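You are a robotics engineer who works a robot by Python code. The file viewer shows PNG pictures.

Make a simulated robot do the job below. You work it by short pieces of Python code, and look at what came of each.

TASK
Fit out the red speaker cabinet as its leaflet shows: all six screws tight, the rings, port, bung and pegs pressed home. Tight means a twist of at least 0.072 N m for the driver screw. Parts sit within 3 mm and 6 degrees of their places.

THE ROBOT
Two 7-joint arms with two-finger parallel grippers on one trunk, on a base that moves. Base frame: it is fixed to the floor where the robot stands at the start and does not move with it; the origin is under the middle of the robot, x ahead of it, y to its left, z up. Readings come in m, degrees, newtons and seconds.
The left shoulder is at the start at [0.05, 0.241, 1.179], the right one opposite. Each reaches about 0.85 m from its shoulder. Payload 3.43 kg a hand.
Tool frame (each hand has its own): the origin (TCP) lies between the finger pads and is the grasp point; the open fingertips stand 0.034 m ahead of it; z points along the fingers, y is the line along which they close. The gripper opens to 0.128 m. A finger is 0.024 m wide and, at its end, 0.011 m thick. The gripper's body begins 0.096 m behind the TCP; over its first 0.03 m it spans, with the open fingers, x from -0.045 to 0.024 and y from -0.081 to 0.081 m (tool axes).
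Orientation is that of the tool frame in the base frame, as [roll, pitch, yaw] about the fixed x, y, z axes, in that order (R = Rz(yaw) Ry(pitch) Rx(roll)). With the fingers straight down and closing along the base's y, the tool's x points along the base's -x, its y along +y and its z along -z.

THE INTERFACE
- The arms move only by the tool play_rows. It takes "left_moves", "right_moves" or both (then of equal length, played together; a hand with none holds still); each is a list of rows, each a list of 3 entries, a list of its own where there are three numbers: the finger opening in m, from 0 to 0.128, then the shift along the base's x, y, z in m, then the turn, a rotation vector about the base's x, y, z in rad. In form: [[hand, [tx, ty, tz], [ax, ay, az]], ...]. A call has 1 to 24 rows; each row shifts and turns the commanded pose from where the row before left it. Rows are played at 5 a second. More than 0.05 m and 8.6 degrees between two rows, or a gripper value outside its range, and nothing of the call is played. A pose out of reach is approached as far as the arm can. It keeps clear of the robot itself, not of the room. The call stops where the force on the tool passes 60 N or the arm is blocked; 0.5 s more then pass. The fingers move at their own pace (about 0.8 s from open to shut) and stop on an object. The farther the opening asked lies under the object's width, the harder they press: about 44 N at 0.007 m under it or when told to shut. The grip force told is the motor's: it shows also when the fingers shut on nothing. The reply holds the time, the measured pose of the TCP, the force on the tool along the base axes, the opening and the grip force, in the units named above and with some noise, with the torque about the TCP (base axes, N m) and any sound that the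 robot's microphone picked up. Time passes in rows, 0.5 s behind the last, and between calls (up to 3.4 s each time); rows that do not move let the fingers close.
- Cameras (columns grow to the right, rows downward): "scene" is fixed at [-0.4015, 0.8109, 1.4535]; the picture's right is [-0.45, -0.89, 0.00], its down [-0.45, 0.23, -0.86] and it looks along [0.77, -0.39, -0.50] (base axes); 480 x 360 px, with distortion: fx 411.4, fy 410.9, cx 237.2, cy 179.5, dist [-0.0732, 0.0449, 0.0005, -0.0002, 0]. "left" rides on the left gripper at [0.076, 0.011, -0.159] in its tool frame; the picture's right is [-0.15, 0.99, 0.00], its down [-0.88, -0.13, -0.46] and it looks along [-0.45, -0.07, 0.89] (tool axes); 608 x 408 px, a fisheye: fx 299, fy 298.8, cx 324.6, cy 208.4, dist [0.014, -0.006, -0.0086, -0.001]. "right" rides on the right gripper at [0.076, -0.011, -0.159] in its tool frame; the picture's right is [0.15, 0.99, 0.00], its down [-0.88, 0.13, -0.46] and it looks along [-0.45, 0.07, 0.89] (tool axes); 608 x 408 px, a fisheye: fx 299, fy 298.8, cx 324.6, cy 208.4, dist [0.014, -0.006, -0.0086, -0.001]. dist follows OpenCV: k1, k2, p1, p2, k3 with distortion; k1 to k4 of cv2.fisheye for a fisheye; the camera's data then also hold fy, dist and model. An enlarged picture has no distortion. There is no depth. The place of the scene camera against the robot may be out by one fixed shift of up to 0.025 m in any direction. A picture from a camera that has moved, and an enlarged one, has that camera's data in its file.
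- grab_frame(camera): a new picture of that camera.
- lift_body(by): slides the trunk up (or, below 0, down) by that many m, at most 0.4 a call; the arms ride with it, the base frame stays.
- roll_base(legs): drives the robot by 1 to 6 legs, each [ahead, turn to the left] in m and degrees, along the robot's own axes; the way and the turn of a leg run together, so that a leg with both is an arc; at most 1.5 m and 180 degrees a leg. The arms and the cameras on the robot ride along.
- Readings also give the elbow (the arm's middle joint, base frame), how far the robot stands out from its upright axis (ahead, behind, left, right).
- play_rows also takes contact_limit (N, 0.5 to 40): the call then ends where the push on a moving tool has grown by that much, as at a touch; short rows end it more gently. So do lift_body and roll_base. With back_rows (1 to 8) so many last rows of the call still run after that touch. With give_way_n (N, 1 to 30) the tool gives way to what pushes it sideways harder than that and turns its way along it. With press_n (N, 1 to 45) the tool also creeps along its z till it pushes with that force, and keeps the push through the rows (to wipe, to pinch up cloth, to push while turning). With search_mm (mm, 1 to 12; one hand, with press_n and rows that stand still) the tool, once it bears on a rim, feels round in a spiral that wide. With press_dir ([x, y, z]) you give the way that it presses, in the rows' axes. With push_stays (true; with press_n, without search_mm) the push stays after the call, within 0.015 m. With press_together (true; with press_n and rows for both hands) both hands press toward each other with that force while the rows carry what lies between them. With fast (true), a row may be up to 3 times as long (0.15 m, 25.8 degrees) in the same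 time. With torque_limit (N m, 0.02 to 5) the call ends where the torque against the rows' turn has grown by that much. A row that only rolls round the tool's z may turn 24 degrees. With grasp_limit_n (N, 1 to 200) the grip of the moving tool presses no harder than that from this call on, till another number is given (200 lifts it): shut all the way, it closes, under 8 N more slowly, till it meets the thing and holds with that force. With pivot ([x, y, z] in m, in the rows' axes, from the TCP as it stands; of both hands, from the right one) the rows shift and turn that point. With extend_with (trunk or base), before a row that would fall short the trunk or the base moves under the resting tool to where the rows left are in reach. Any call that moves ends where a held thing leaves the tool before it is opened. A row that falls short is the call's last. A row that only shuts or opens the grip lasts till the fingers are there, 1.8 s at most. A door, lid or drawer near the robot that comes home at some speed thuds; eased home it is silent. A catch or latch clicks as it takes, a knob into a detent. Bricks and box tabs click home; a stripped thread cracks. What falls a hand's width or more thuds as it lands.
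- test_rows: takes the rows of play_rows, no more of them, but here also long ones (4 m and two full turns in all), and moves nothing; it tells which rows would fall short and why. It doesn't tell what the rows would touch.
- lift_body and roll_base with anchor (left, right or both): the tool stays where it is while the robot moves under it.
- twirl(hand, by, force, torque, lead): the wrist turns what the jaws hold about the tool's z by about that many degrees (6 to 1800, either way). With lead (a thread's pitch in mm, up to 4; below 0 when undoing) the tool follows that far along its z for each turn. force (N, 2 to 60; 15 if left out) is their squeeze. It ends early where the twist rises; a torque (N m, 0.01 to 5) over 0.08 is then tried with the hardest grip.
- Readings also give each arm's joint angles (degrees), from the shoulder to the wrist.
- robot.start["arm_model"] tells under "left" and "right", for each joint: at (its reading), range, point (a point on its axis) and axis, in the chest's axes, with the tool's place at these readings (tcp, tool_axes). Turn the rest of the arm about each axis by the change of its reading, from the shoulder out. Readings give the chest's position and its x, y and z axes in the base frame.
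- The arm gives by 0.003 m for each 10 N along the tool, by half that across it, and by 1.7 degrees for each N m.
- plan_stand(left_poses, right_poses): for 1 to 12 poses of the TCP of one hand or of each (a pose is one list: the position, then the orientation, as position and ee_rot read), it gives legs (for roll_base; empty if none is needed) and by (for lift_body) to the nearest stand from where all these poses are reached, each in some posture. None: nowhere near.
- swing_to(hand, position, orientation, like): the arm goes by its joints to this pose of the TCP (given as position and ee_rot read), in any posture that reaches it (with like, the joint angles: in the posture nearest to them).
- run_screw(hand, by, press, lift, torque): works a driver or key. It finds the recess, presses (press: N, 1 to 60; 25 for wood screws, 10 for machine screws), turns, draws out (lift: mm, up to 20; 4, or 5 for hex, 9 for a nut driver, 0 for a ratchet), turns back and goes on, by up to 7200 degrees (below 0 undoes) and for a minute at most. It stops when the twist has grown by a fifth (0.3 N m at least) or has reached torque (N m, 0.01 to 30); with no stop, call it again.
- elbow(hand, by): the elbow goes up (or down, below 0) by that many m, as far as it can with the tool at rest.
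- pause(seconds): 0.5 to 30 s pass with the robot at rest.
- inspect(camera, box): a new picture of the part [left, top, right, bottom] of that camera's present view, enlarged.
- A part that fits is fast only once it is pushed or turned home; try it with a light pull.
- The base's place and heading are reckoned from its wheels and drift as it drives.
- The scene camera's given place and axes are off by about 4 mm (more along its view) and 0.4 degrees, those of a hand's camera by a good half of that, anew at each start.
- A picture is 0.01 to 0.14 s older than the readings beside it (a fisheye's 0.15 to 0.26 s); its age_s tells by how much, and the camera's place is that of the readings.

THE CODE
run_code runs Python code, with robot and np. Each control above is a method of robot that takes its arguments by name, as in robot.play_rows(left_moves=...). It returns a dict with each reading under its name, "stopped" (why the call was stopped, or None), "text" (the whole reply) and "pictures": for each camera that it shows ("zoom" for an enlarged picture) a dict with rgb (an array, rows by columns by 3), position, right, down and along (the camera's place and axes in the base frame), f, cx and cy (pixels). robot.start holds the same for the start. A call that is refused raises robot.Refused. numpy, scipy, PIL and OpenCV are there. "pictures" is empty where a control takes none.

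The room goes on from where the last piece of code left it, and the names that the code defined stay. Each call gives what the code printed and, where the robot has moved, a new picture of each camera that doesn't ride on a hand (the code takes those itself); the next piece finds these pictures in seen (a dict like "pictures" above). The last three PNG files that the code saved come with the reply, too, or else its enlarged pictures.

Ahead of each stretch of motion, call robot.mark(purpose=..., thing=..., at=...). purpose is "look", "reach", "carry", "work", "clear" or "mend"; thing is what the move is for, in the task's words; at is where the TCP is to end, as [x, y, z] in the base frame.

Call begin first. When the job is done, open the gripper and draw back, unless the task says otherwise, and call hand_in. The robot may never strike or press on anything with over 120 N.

Request:
begin()

```text
The code runs in /workdir/runs/start0.
time: 0.0
left_position: [0.2044, 0.3107, 1.1379]
left_ee_rot: [180.0, 0.1, -179.9]
left_ft_force: [-1.2, 0.2, 0.1]
left_moment: [0.0, -0.01, -0.05]
left_opening: 0.1281
left_grip_force: 0.0
left_joint angles: [32.5, 121.1, 8.1, 137.4, -40.0, 96.1, -136.8]
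left_elbow: [-0.0249, 0.5091, 1.3257]
right_position: [0.3052, 0.0089, 1.2143]
right_ee_rot: [-179.9, 0.0, -180.0]
right_ft_force: [0.4, -0.7, -0.3]
right_moment: [-0.03, 0.02, 0.02]
right_opening: 0.1279
right_grip_force: 0.0
right_joint angles: [118.3, 7.9, -68.2, 92.9, -58.4, 111.2, -83.4]
right_elbow: [0.317, -0.2644, 1.3315]
trunk travel left (down, up): [-0.35, 0.051]
robot x, y, heading: [-0.0025, -0.0019, -0.1]
stands out: [0.382, 0.28, 0.58, 0.325]
chest position: [0.0007, 0.0007, 1.1791]
chest axes: [[1.0, 0.0, 0.0], [0.0, 1.0, 0.0], [0.0, 0.0, 1.0]]
at 0 s; pictures: scene
```

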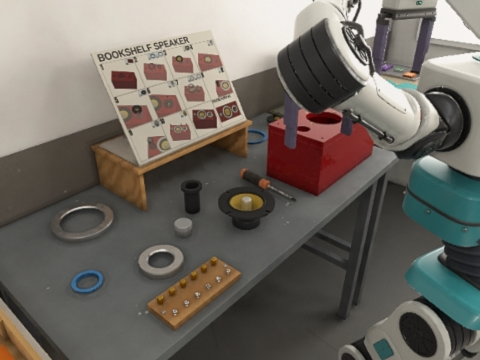

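```python
from PIL import Image
import json
print(robot.start.keys())
print(robot.start['arm_model'])
def save(p,name,scale=1):
    im=Image.fromarray(np.asarray(p['rgb']).astype(np.uint8))
    if scale!=1: im=im.resize((int(im.width*scale),int(im.height*scale)),Image.LANCZOS)
    im.save(name)
r=robot.inspect(camera='scene',box=[85,20,255,175])
print(r['text'])
z=r['pictures']['zoom']; print({k:v for k,v in z.items() if k!='rgb'}, z['rgb'].shape)
save(z,'leaf.png')
L=robot.grab_frame(camera='left'); R=robot.grab_frame(camera='right')
print({k:v for k,v in L['pictures']['left'].items() if k!='rgb'})
save(L['pictures']['left'],'L.png',1.5); save(R['pictures']['right'],'R.png',1.5)
```

```text
dict_keys(['stopped', 'text', 'time', 'left_position', 'left_ee_rot', 'left_ft_force', 'left_moment', 'left_opening', 'left_grip_force', 'left_joint angles', 'left_elbow', 'right_position', 'right_ee_rot', 'right_ft_force', 'right_moment', 'right_opening', 'right_grip_force', 'right_joint angles', 'right_elbow', 'trunk travel left (down, up)', 'robot x, y, heading', 'stands out', 'chest position', 'chest axes', 'pictures', 'arm_model'])
{'left': {'at': [32.5, 121.11, 8.15, 137.38, -40.03, 96.14, -136.79], 'range': [[-66.0, 170.0], [-23.0, 147.0], [-147.0, 147.0], [2.0, 144.0], [-164.0, 164.0], [-115.0, 115.0], [-172.0, 172.0]], 'point': [[0.05, 0.1768, 0.0], [0.05, 0.2412, 0.0], [0.0242, 0.3208, 0.0405], [-0.0207, 0.5051, 0.1478], [0.0566, 0.4504, 0.1735], [0.2046, 0.3117, 0.1957], [0.2047, 0.3117, 0.1407]], 'axis': [[0.0, -1.0, 0.0], [0.8434, 0.0, 0.5372], [0.2776, -0.8561, -0.4358], [0.5748, 0.5115, -0.6387], [-0.7255, 0.6795, -0.1088], [0.6835, 0.7299, 0.0009], [-0.002, 0.0006, 1.0]], 'slides': [False, False, False, False, False, False, False], 'tcp': [0.205, 0.3116, -0.0403], 'tool_axes':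 [[-1.0, -0.0017, -0.002], [-0.0017, 1.0, -0.0006], [0.002, -0.0006, -1.0]]}, 'right': {'at': [118.26, 7.89, -68.25, 92.88, -58.43, 111.24, -83.44], 'range': [[-66.0, 170.0], [-23.0, 147.0], [-147.0, 147.0], [2.0, 144.0], [-164.0, 164.0], [-115.0, 115.0], [-172.0, 172.0]], 'point': [[0.05, -0.1767, 0.0], [0.05, -0.2411, 0.0], [0.1311, -0.2539, 0.0436], [0.3192, -0.2653, 0.1531], [0.3263, -0.1783, 0.1977], [0.3045, 0.0106, 0.2717], [0.3045, 0.0106, 0.2167]], 'axis': [[0.0, -1.0, 0.0], [0.4735, 0.0, -0.8808], [0.8724, -0.1373, 0.469], [-0.4846, -0.3671, 0.794], [-0.1068, 0.9257, 0.3628], [-0.9934, -0.1147, 0.0001], [-0.0001, 0.0005, -1.0]], 'slides': [False, False, False, False, False, False, False], 'tcp': [0.3045, 0.0107, 0.0357], 'tool_axes': [[-1.0, -0.0004, 0.0001], [-0.0004, 1.0, 0.0005], [-0.0001, 0.0005, -1.0]]}}
2.27 times; it has an f, cx and cy of its own
{'position': array([-0.4015,  0.8109,  1.4535]), 'right': array([-0.4528, -0.8916,  0.    ]), 'down': array([-0.4477,  0.2273, -0.8648]), 'along': array([ 0.7711, -0.3915, -0.5021]), 'f': 932.2, 'cx': 395.0, 'cy': 368.6, 'age_s': 0.068} (358, 480, 3)
{'position': array([0.1273, 0.3252, 1.2965]), 'right': array([0.1446, 0.9895, 0.0011]), 'down': array([ 0.8801, -0.1291,  0.4569]), 'along': array([ 0.4522, -0.0651, -0.8896]), 'f': 299.0, 'cx': 324.6, 'cy': 208.4, 'fy': 298.8, 'dist': array([ 0.014 , -0.006 , -0.0086, -0.001 ]), 'model': 'fisheye', 'age_s': 0.243}
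at 0 s; pictures: leaf.png, L.png, R.png
```

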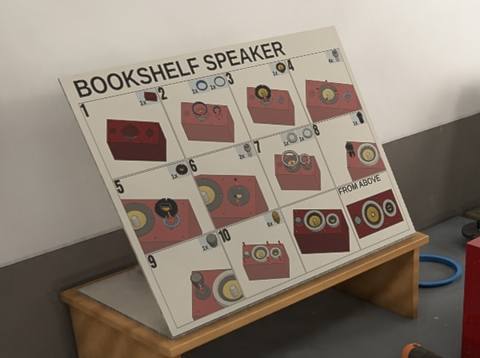

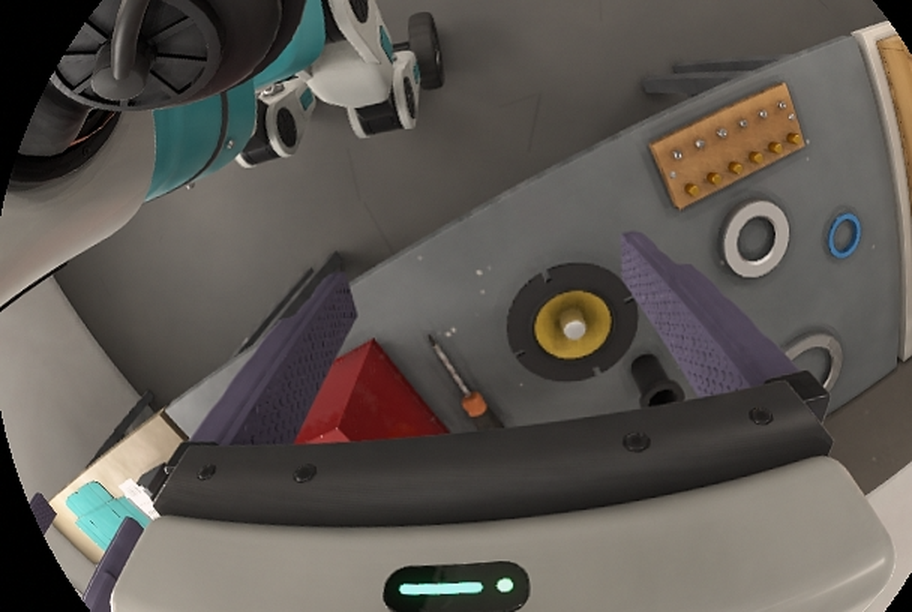

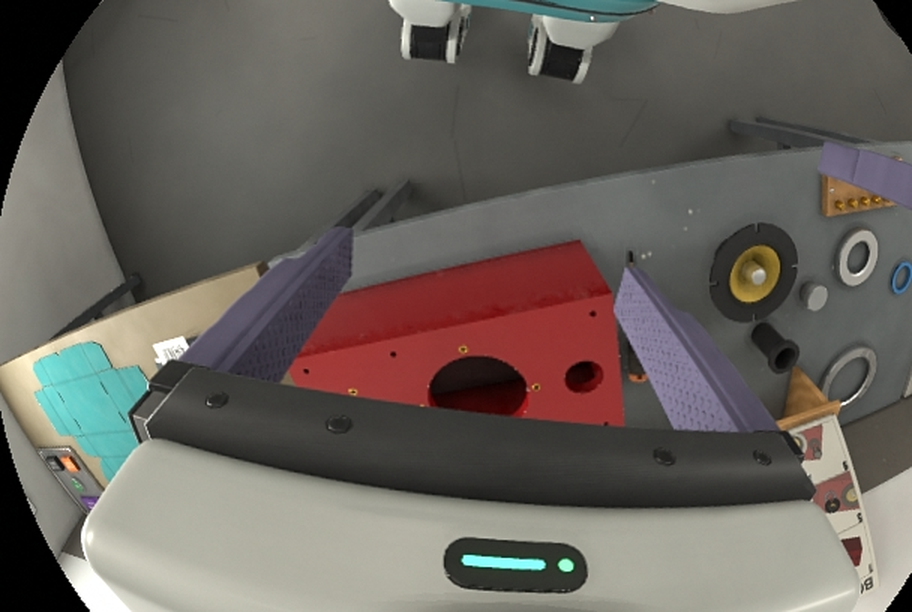

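```python
def zoom(cam,box,name=None,scale=2):
    r=robot.inspect(camera=cam,box=[int(round(b)) for b in box])
    z=r['pictures']['zoom']
    if name: save(z,name,scale)
    return z
z=zoom('scene',[95,45,175,105],'a.png')
z=zoom('scene',[155,30,235,90],'b.png')
z=zoom('scene',[110,85,190,145],'c.png')
```

```text
at 0 s; pictures: a.png, b.png, c.png
```

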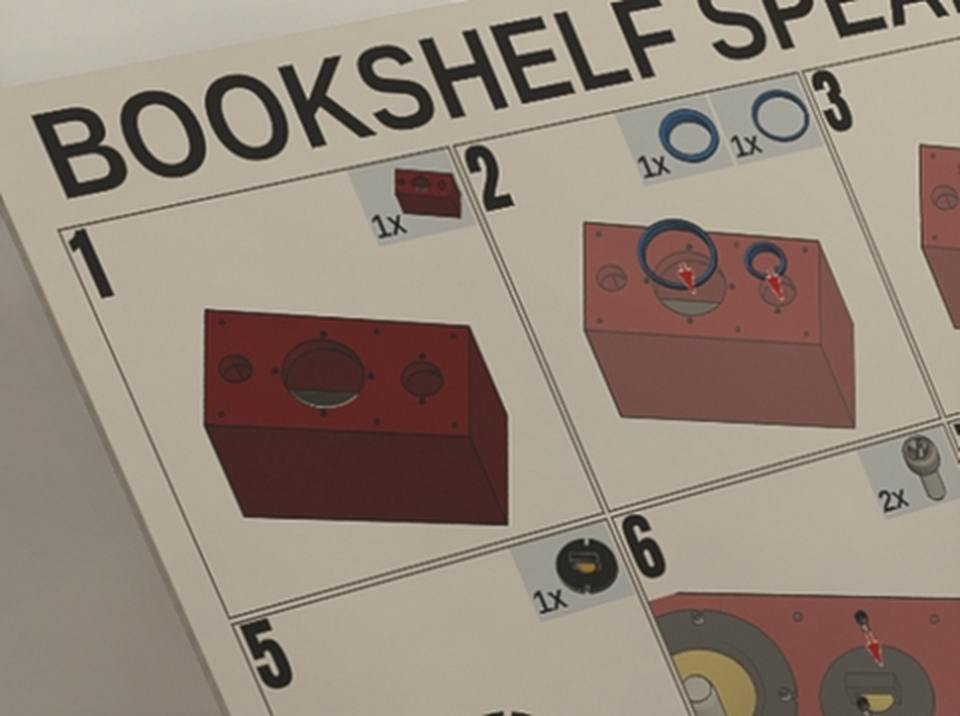

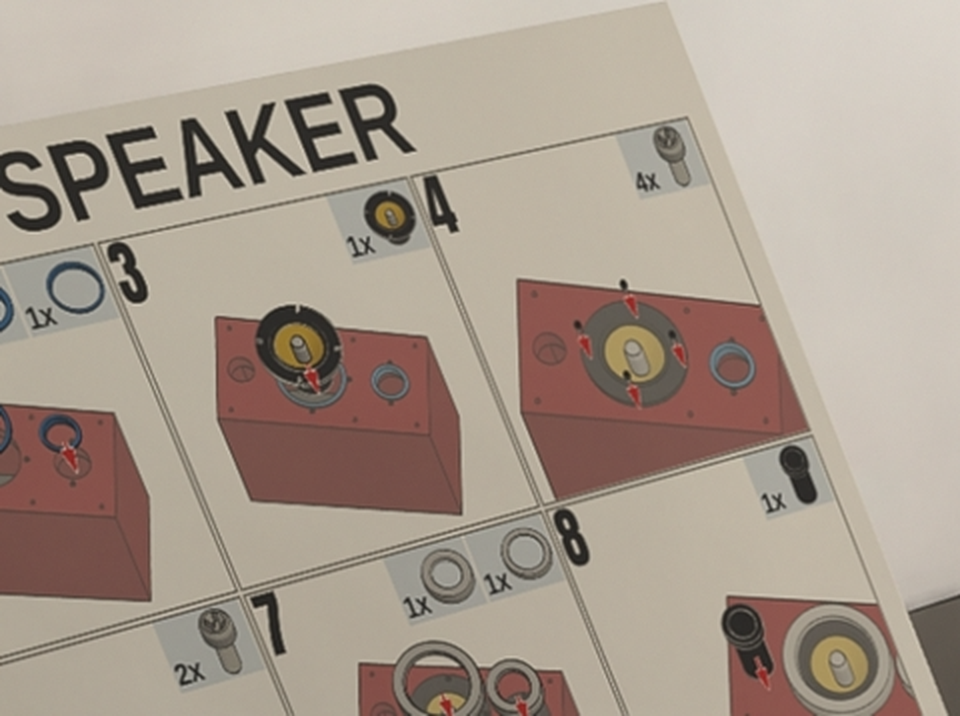

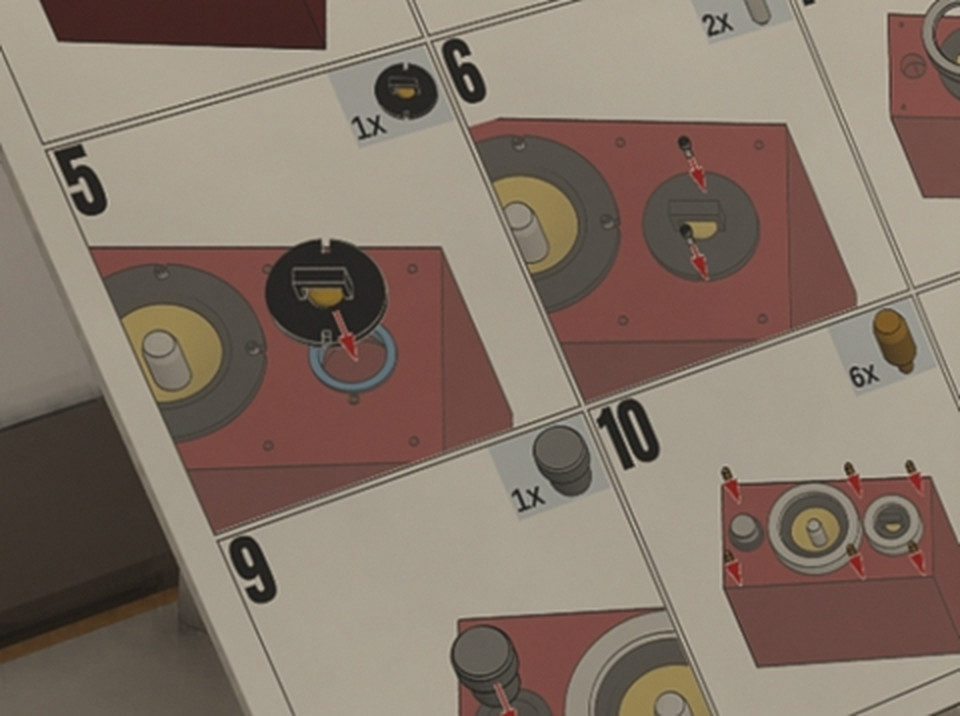

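```python
z=zoom('scene',[170,65,250,125],'a.png')
z=zoom('scene',[122,110,202,170],'b.png')
z=zoom('scene',[180,90,250,142],'c.png')
```

```text
at 0 s; pictures: a.png, b.png, c.png
```

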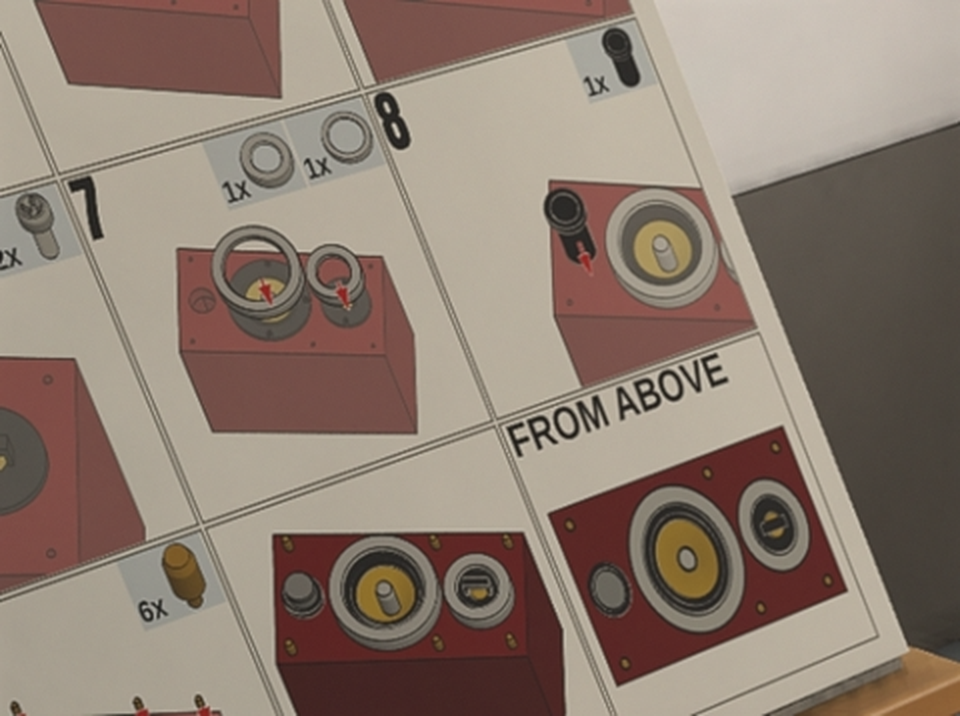

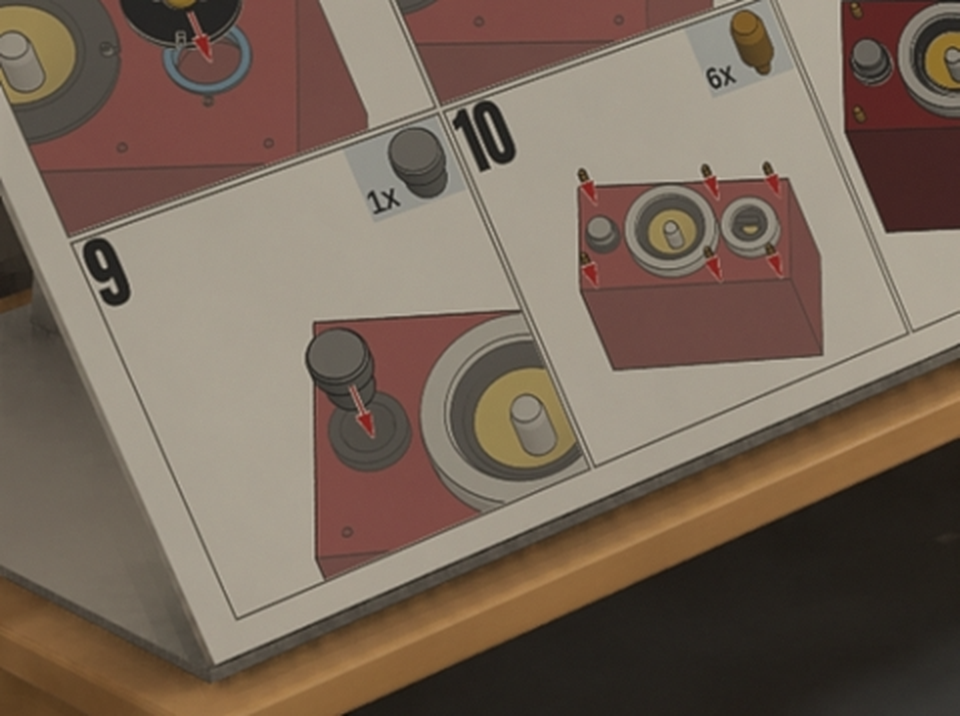

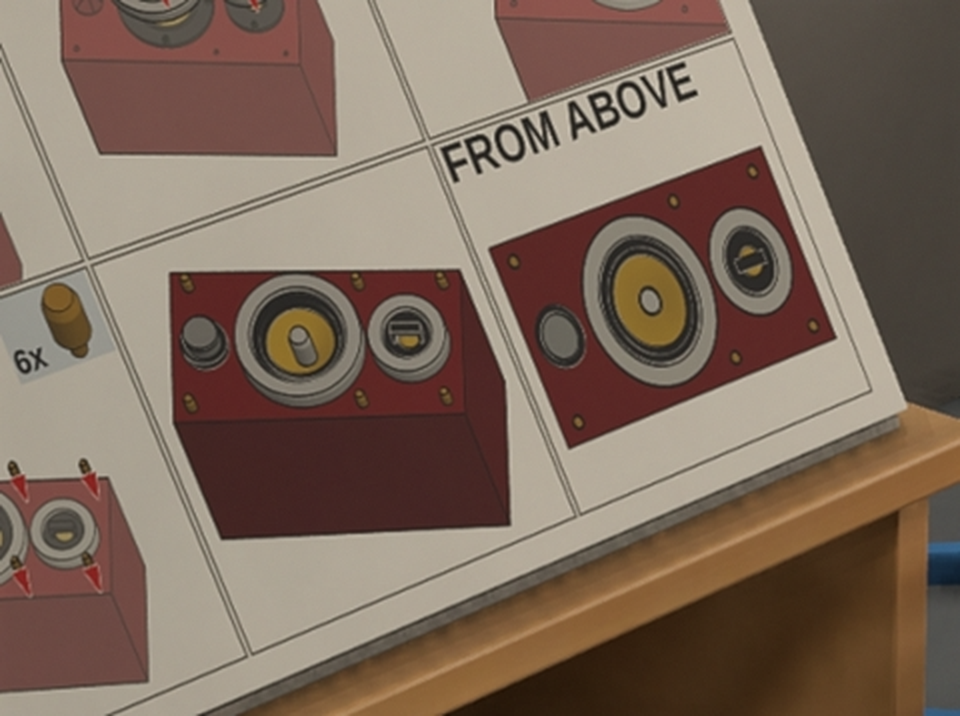

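```python
z=zoom('scene',[140,245,250,335],'a.png')
z=zoom('scene',[165,160,305,250],'b.png')
z=zoom('scene',[235,95,385,205],'c.png')
```

```text
at 0 s; pictures: a.png, b.png, c.png
```

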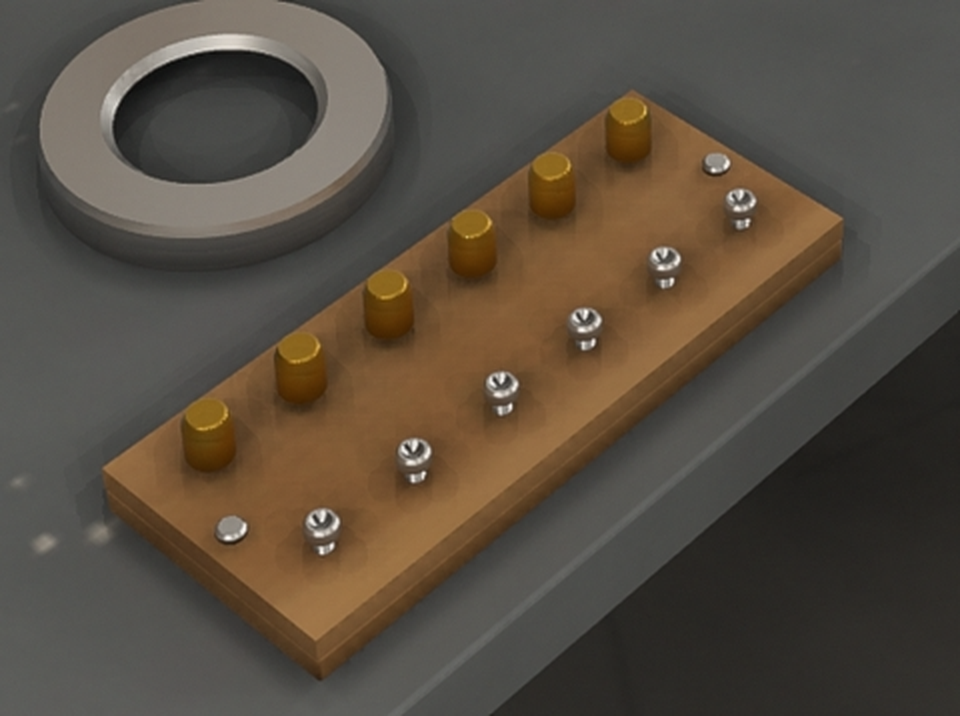

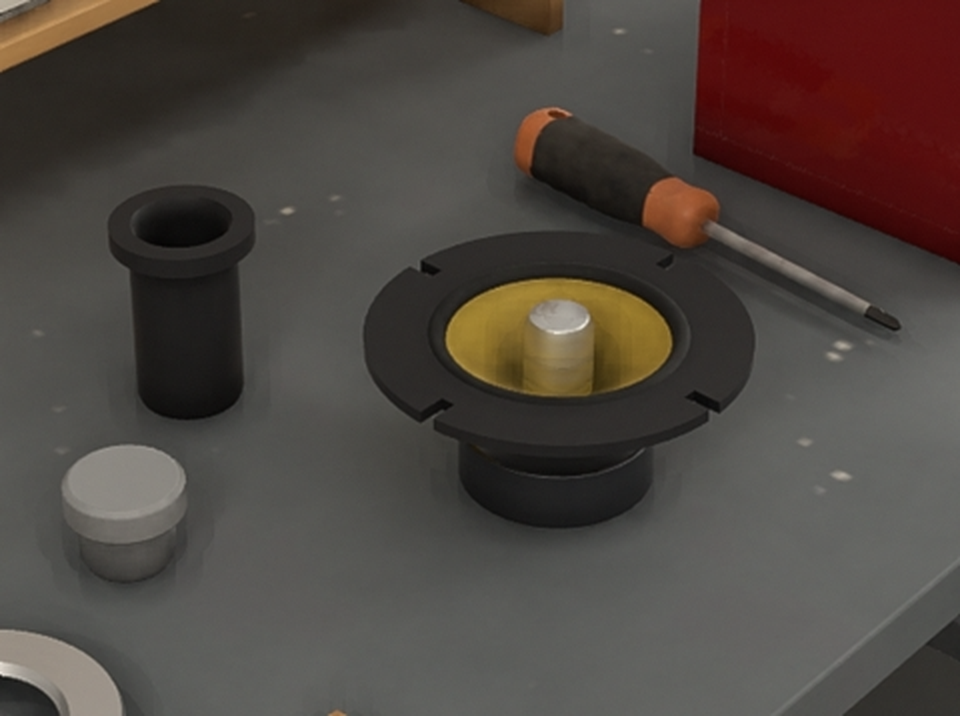

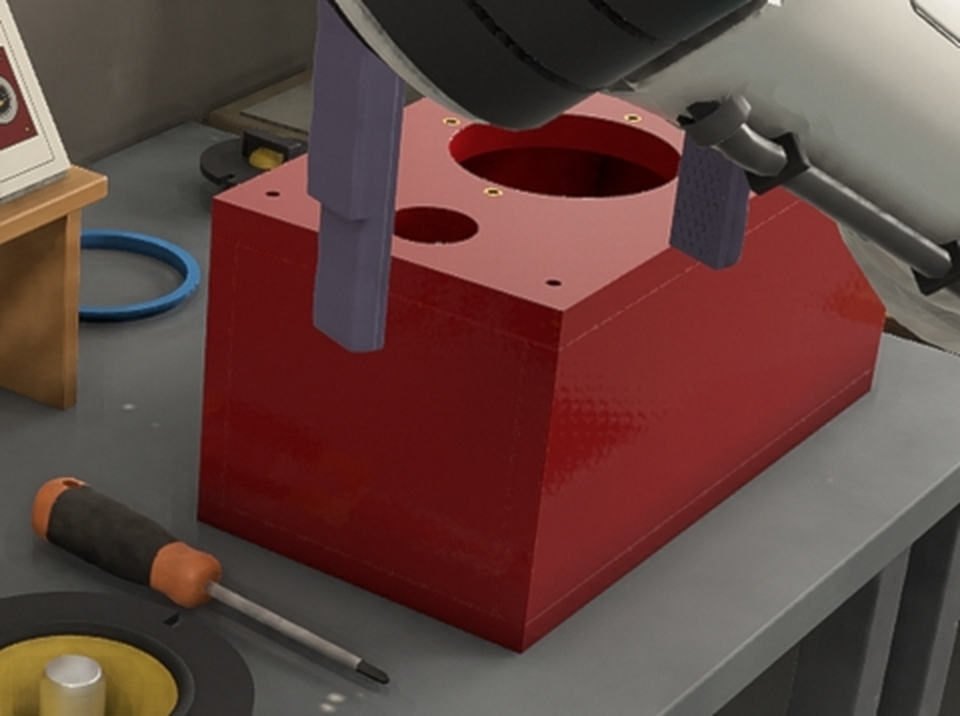

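```python
z=zoom('scene',[40,190,200,310],'a.png')
z=zoom('left',[420,40,590,200],'b.png')
z=zoom('right',[180,140,440,300],'c.png')
```

```text
at 0 s; pictures: a.png, b.png, c.png
```

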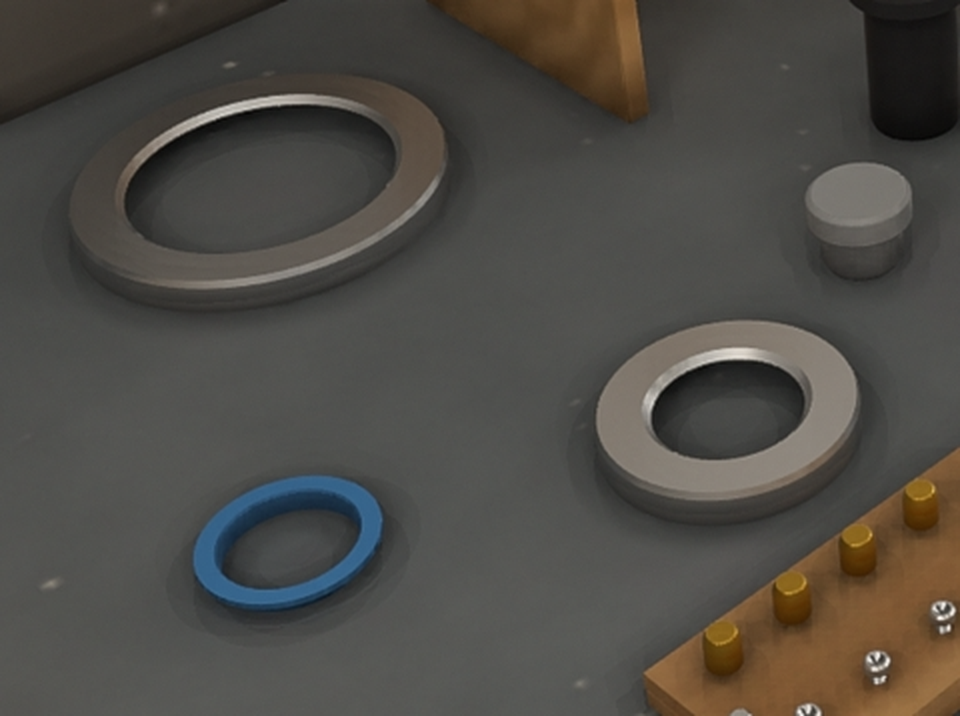

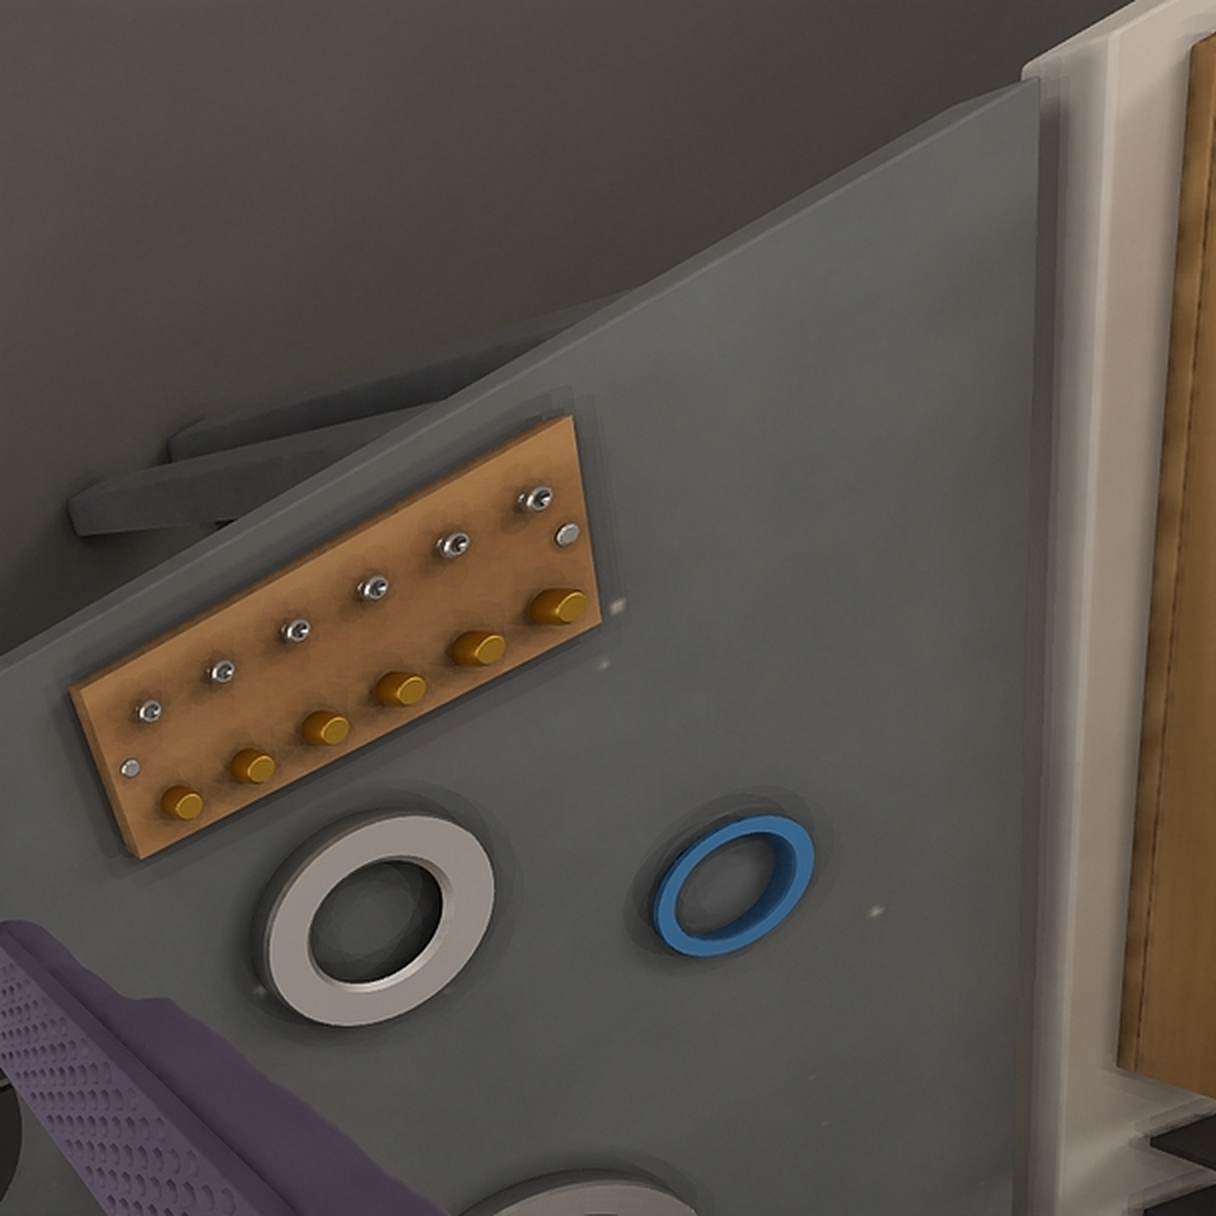

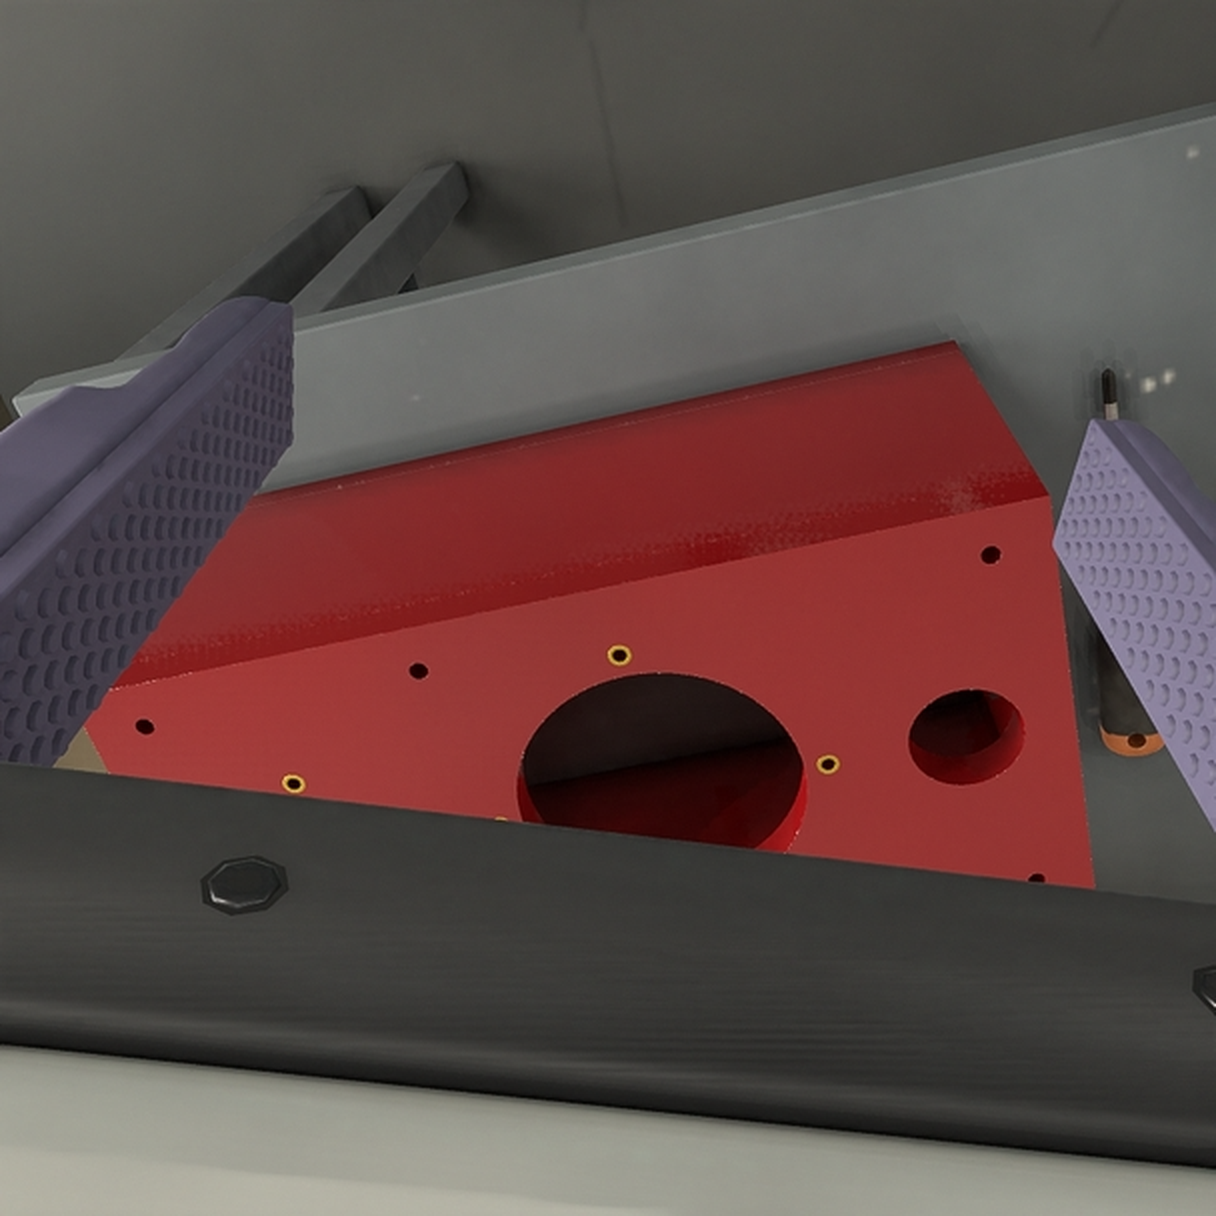

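```python
import cv2
from scipy.spatial.transform import Rotation as Rot
from scipy.optimize import least_squares
np.set_printoptions(precision=4,suppress=True,linewidth=150)
def camR(p): return np.array([p['right'],p['down'],p['along']],float).T
def ray(p,u,v):
    fx=p['f']; fy=p.get('fy',fx)
    if 'dist' in p and p['dist'] is not None:
        K=np.array([[fx,0,p['cx']],[0,fy,p['cy']],[0,0,1.]])
        pt=np.array([[[u,v]]],float)
        if p.get('model')=='fisheye': x,y=cv2.fisheye.undistortPoints(pt,K,np.array(p['dist'],float))[0,0]
        else: x,y=cv2.undistortPoints(pt,K,np.array(p['dist'],float))[0,0]
    else: x,y=(u-p['cx'])/fx,(v-p['cy'])/fy
    d=camR(p)@np.array([x,y,1.]); return np.array(p['position'],float),d/np.linalg.norm(d)
def proj(p,P):
    P=np.atleast_2d(np.asarray(P,float)); q=(P-np.array(p['position']))@np.linalg.inv(camR(p)).T
    fx=p['f']; fy=p.get('fy',fx)
    if 'dist' in p and p['dist'] is not None:
        K=np.array([[fx,0,p['cx']],[0,fy,p['cy']],[0,0,1.]])
        if p.get('model')=='fisheye': uv=cv2.fisheye.projectPoints(q[None],np.zeros(3),np.zeros(3),K,np.array(p['dist'],float))[0][0]
        else: uv=cv2.projectPoints(q,np.zeros(3),np.zeros(3),K,np.array(p['dist'],float))[0][:,0]
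    else: uv=np.c_[fx*q[:,0]/q[:,2]+p['cx'],fy*q[:,1]/q[:,2]+p['cy']]
    return uv if len(uv)>1 else uv[0]
def onz(p,u,v,z):
    o,d=ray(p,u,v); return o+d*(z-o[2])/d[2]
def tri(rays):
    A=np.zeros((3,3));b=np.zeros(3)
    for o,d in rays:
        M=np.eye(3)-np.outer(d,d);A+=M;b+=M@o
    P=np.linalg.solve(A,b)
    return P,[round(float(np.linalg.norm((np.eye(3)-np.outer(d,d))@(P-o)))*1000,1) for o,d in rays]
Z={}
def zz(key,cam,box,scale=2):
    z=zoom(cam,box,key+'.png',scale); Z[key]=z; return z
zz('Rw0','right',[455,125,608,278]); zz('Lw0','left',[320,150,470,300]); zz('Lc0','left',[190,190,350,350])
for k in Z: print(k,{a:b for a,b in Z[k].items() if a!='rgb'},Z[k]['rgb'].shape)
print({k:v for k,v in robot.start['pictures']['scene'].items() if k!='rgb'})
```

```text
Rw0 {'position': array([ 0.2284, -0.0001,  1.3743]), 'right': array([-0.1462,  0.9893,  0.002 ]), 'down': array([0.8815, 0.1293, 0.4542]), 'along': array([ 0.449 ,  0.0682, -0.8909]), 'f': 611.9, 'cx': -284.5, 'cy': 327.2, 'age_s': 0.223} (608, 608, 3)
Lw0 {'position': array([0.1273, 0.3252, 1.2965]), 'right': array([0.1446, 0.9895, 0.0011]), 'down': array([ 0.8801, -0.1291,  0.4569]), 'along': array([ 0.4522, -0.0651, -0.8896]), 'f': 1082.6, 'cx': 17.2, 'cy': 233.9, 'age_s': 0.243} (608, 608, 3)
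Lc0 {'position': array([0.1273, 0.3252, 1.2965]), 'right': array([0.1446, 0.9895, 0.0011]), 'down': array([ 0.8801, -0.1291,  0.4569]), 'along': array([ 0.4522, -0.0651, -0.8896]), 'f': 983.3, 'cx': 516.4, 'cy': 64.9, 'age_s': 0.243} (608, 608, 3)
{'position': array([-0.4015,  0.8109,  1.4535]), 'right': array([-0.4528, -0.8916,  0.    ]), 'down': array([-0.4477,  0.2273, -0.8648]), 'along': array([ 0.7711, -0.3915, -0.5021]), 'f': 411.4, 'cx': 237.2, 'cy': 179.5, 'fy': 410.9, 'dist': array([-0.0732,  0.0449,  0.0005, -0.0002,  0.    ]), 'model': 'radial', 'age_s': 0.068}
at 0 s; pictures: Rw0.png, Lw0.png, Lc0.png
```

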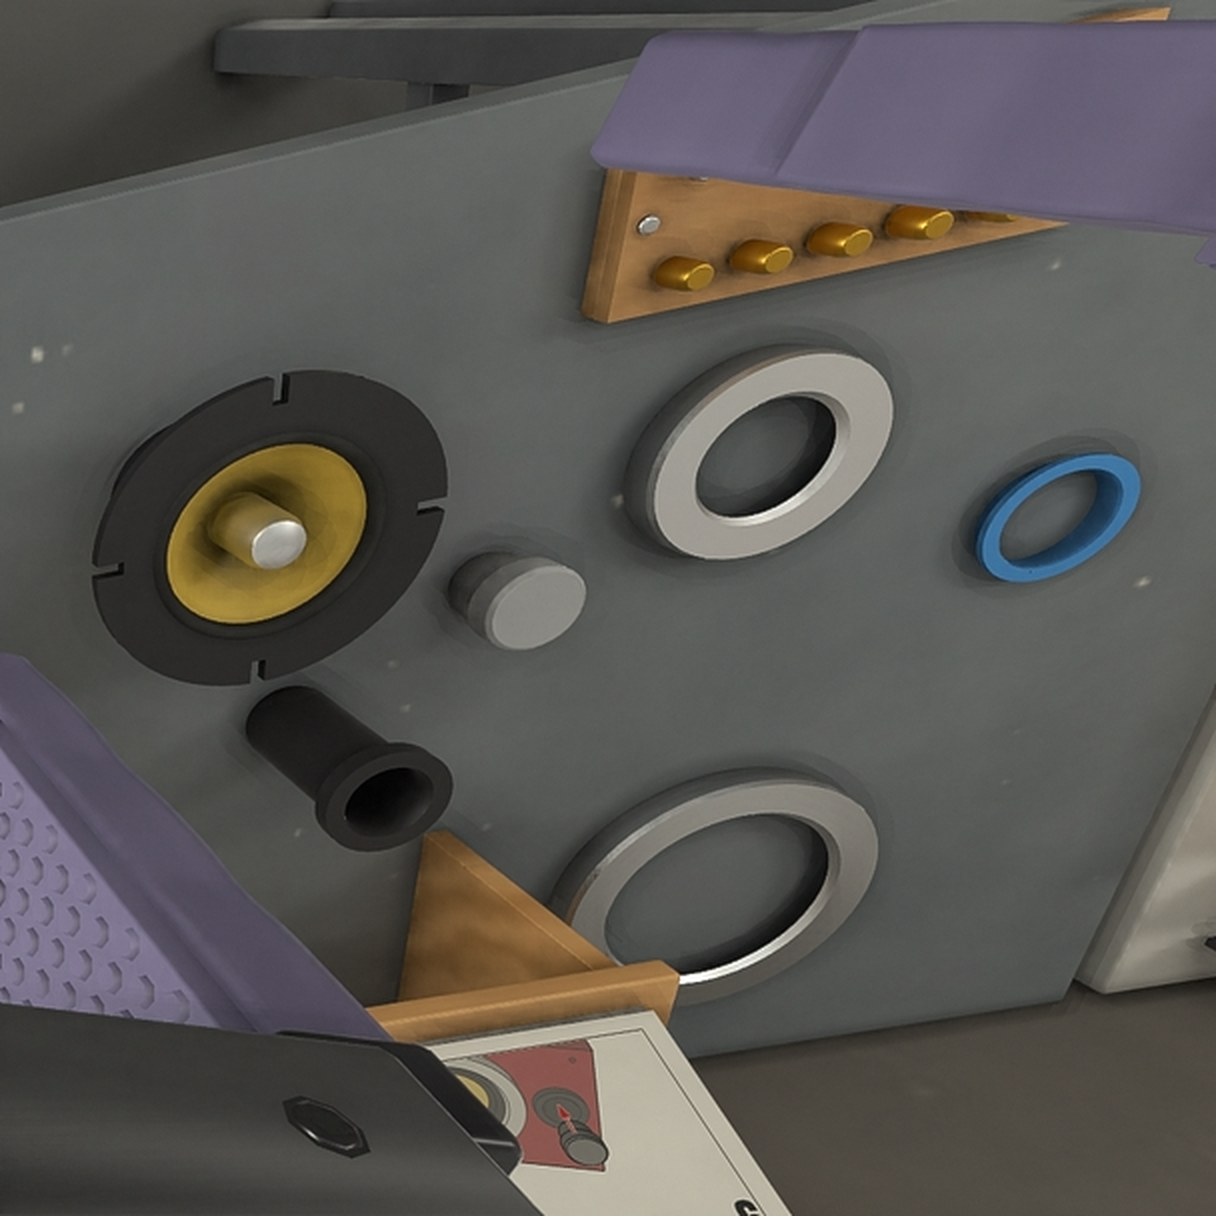

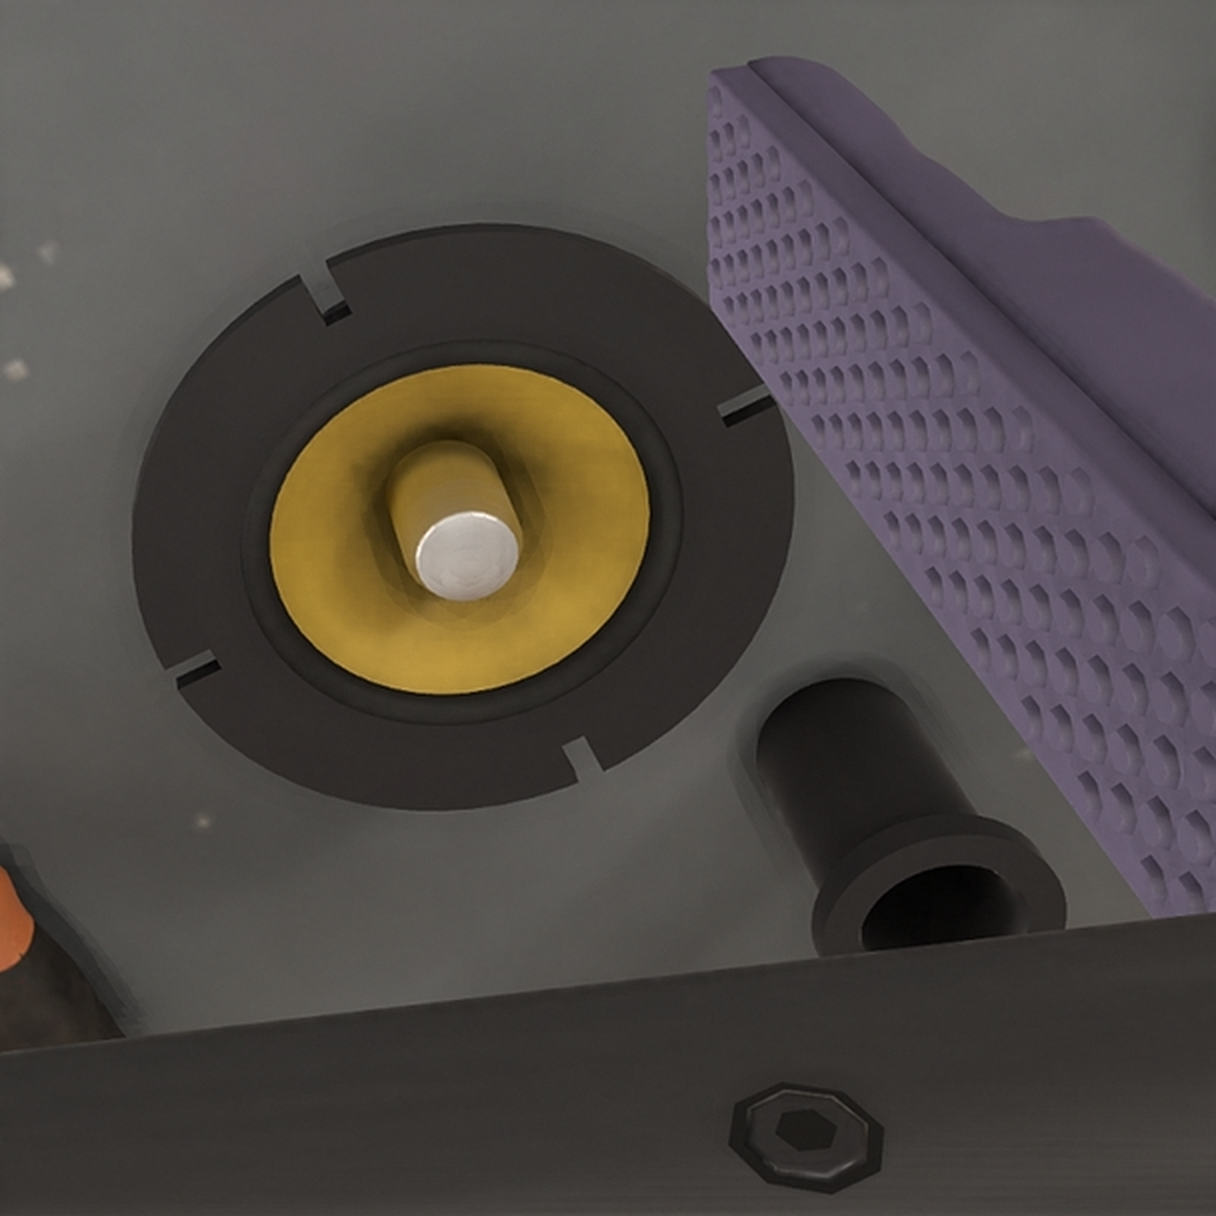

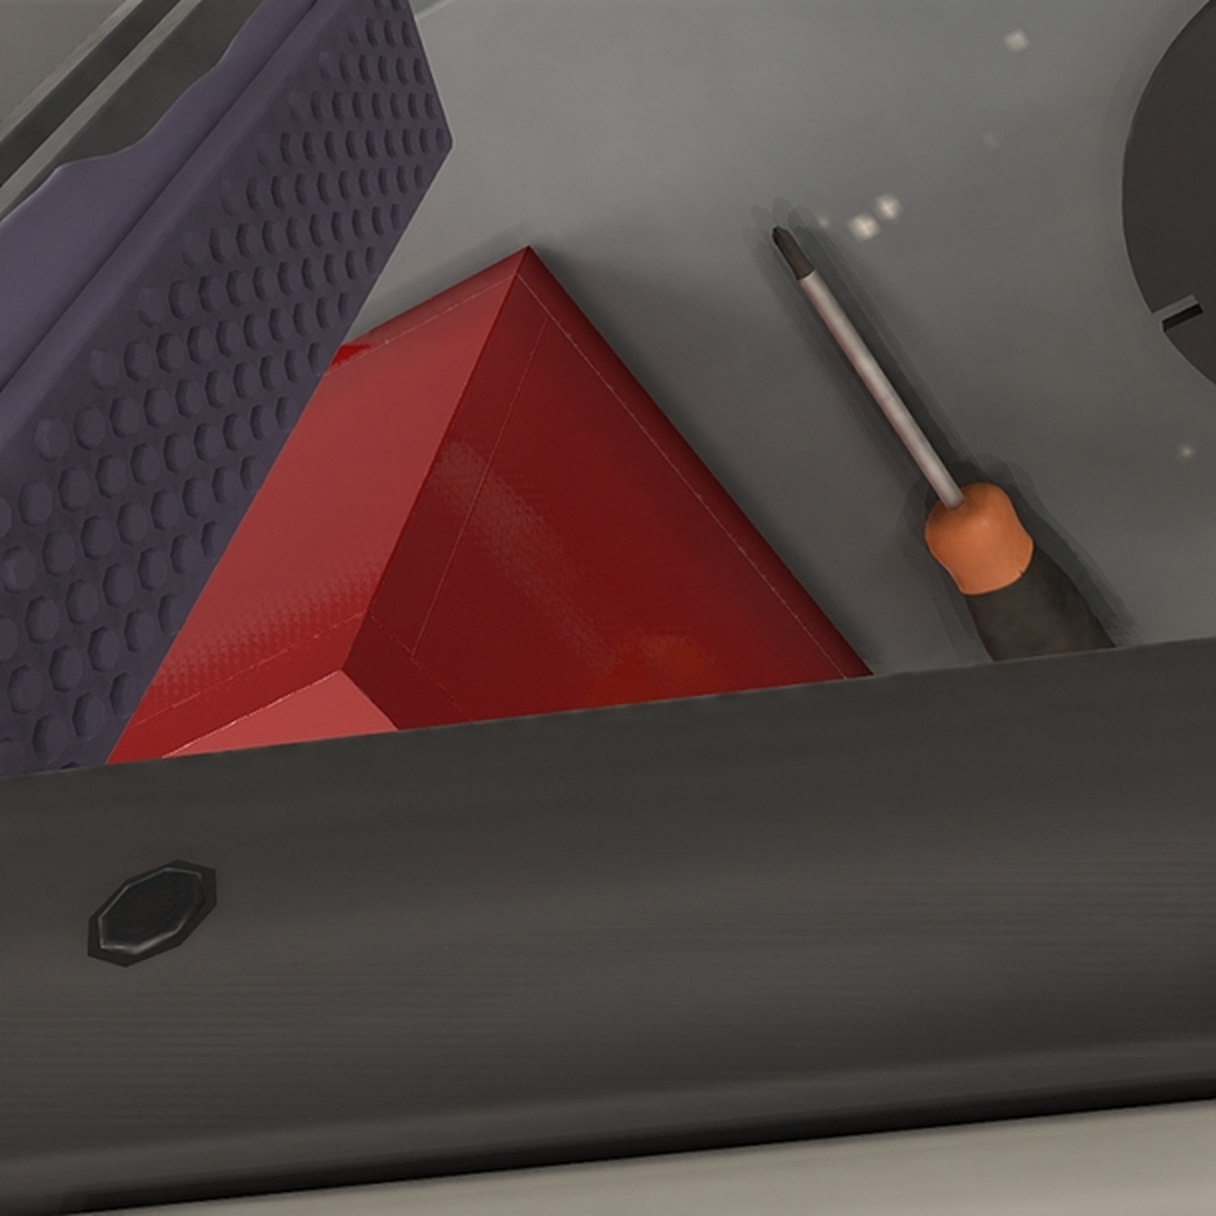

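```python
for k,c,b in [('Sa','scene',[140,245,250,335]),('Sb','scene',[165,160,305,250]),('Sc','scene',[235,95,385,205]),('Sr','scene',[40,190,200,310]),('Lr0','left',[420,40,590,200]),('Rc0','right',[180,140,440,300])]:
    Z[k]=zoom(c,b)
def R2(k,U,V,s=2): return ray(Z[k],(U+.5)/s-.5,(V+.5)/s-.5)
obs={
'plug':[('Rw0',278,544),('Lw0',467,557),('Sb',559,316)],
'spot1':[('Rw0',37,354),('Lc0',889,207),('Sb',842,345)],
'spot2':[('Rc0',1149,385),('Lc0',864,226),('Sb',834,356)],
'spot3':[('Rw0',1143,581),('Lr0',875,911),('Sr',51,583)],
'cabbot':[('Rc0',955,341),('Lc0',528,246),('Sc',521,652)],
'cabtop':[('Rc0',1050,495),('Lc0',340,670),('Sc',563,311)],
'peg1':[('Rw0',698,276),('Lr0',187,804),('Sa',628,110)],
'nail':[('Rw0',649,224),('Lr0',131,768),('Sa',716,160)],
'sblue':[('Rw0',1058,518),('Lr0',735,886),('Sr',288,542)],
'tip':[('Rc0',1107,368),('Lc0',777,229),('Sb',899,327)],
}
for k,o in obs.items():
    P,e=tri([R2(*x) for x in o[:2]]); P3,e3=tri([R2(*x) for x in o])
    oo,d=R2(*o[2]); off=(np.eye(3)-np.outer(d,d))@(P-oo)
    print(k,P,e,P3,e3,off*1000)
```

```text
plug [0.3676 0.3842 0.8917] [0.2, 0.2] [0.3713 0.3886 0.885 ] [2.2, 3.4, 3.0] [-1.9058 -8.8461  3.9361]
spot1 [0.3185 0.2549 0.9117] [18.6, 18.6] [0.3344 0.2705 0.8684] [25.1, 26.9, 18.1] [ -2.3858 -44.396   36.3126]
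spot2 [0.3909 0.2398 0.823 ] [0.2, 0.2] [0.3969 0.2436 0.8102] [2.7, 6.1, 4.7] [ -1.4102 -12.4153   9.0945]
spot3 [0.3421 0.862  0.8269] [0.9, 0.9] [0.3484 0.8842 0.8123] [2.9, 4.4, 3.6] [  4.1106 -23.2052   2.0912]
cabbot [0.3831 0.1463 0.8241] [0.3, 0.3] [0.3865 0.1476 0.8172] [1.4, 3.8, 3.5] [-1.7884 -7.1177  5.1587]
cabtop [0.3834 0.146  0.9916] [0.2, 0.2] [0.3861 0.1472 0.988 ] [1.3, 2.9, 3.1] [-2.4546 -5.2608  3.3053]
peg1 [0.2403 0.5315 0.8535] [0.7, 0.7] [0.2426 0.5396 0.8442] [2.0, 3.8, 3.0] [ -0.1202 -12.0745   5.2059]
nail [0.2248 0.5131 0.8396] [0.1, 0.1] [0.2266 0.5202 0.8308] [2.0, 3.2, 2.6] [  0.1719 -10.7743   5.169 ]
sblue [0.3179 0.7882 0.8328] [0.7, 0.7] [0.3224 0.8047 0.8207] [2.4, 3.7, 2.8] [  2.6364 -18.3449   3.1561]
tip [0.385  0.2167 0.8279] [0.4, 0.4] [0.3888 0.2189 0.8207] [2.1, 3.7, 3.6] [-2.0327 -7.9769  4.8749]
at 0 s; pictures: 023_zoom.png, 024_zoom.png, 025_zoom.png
```

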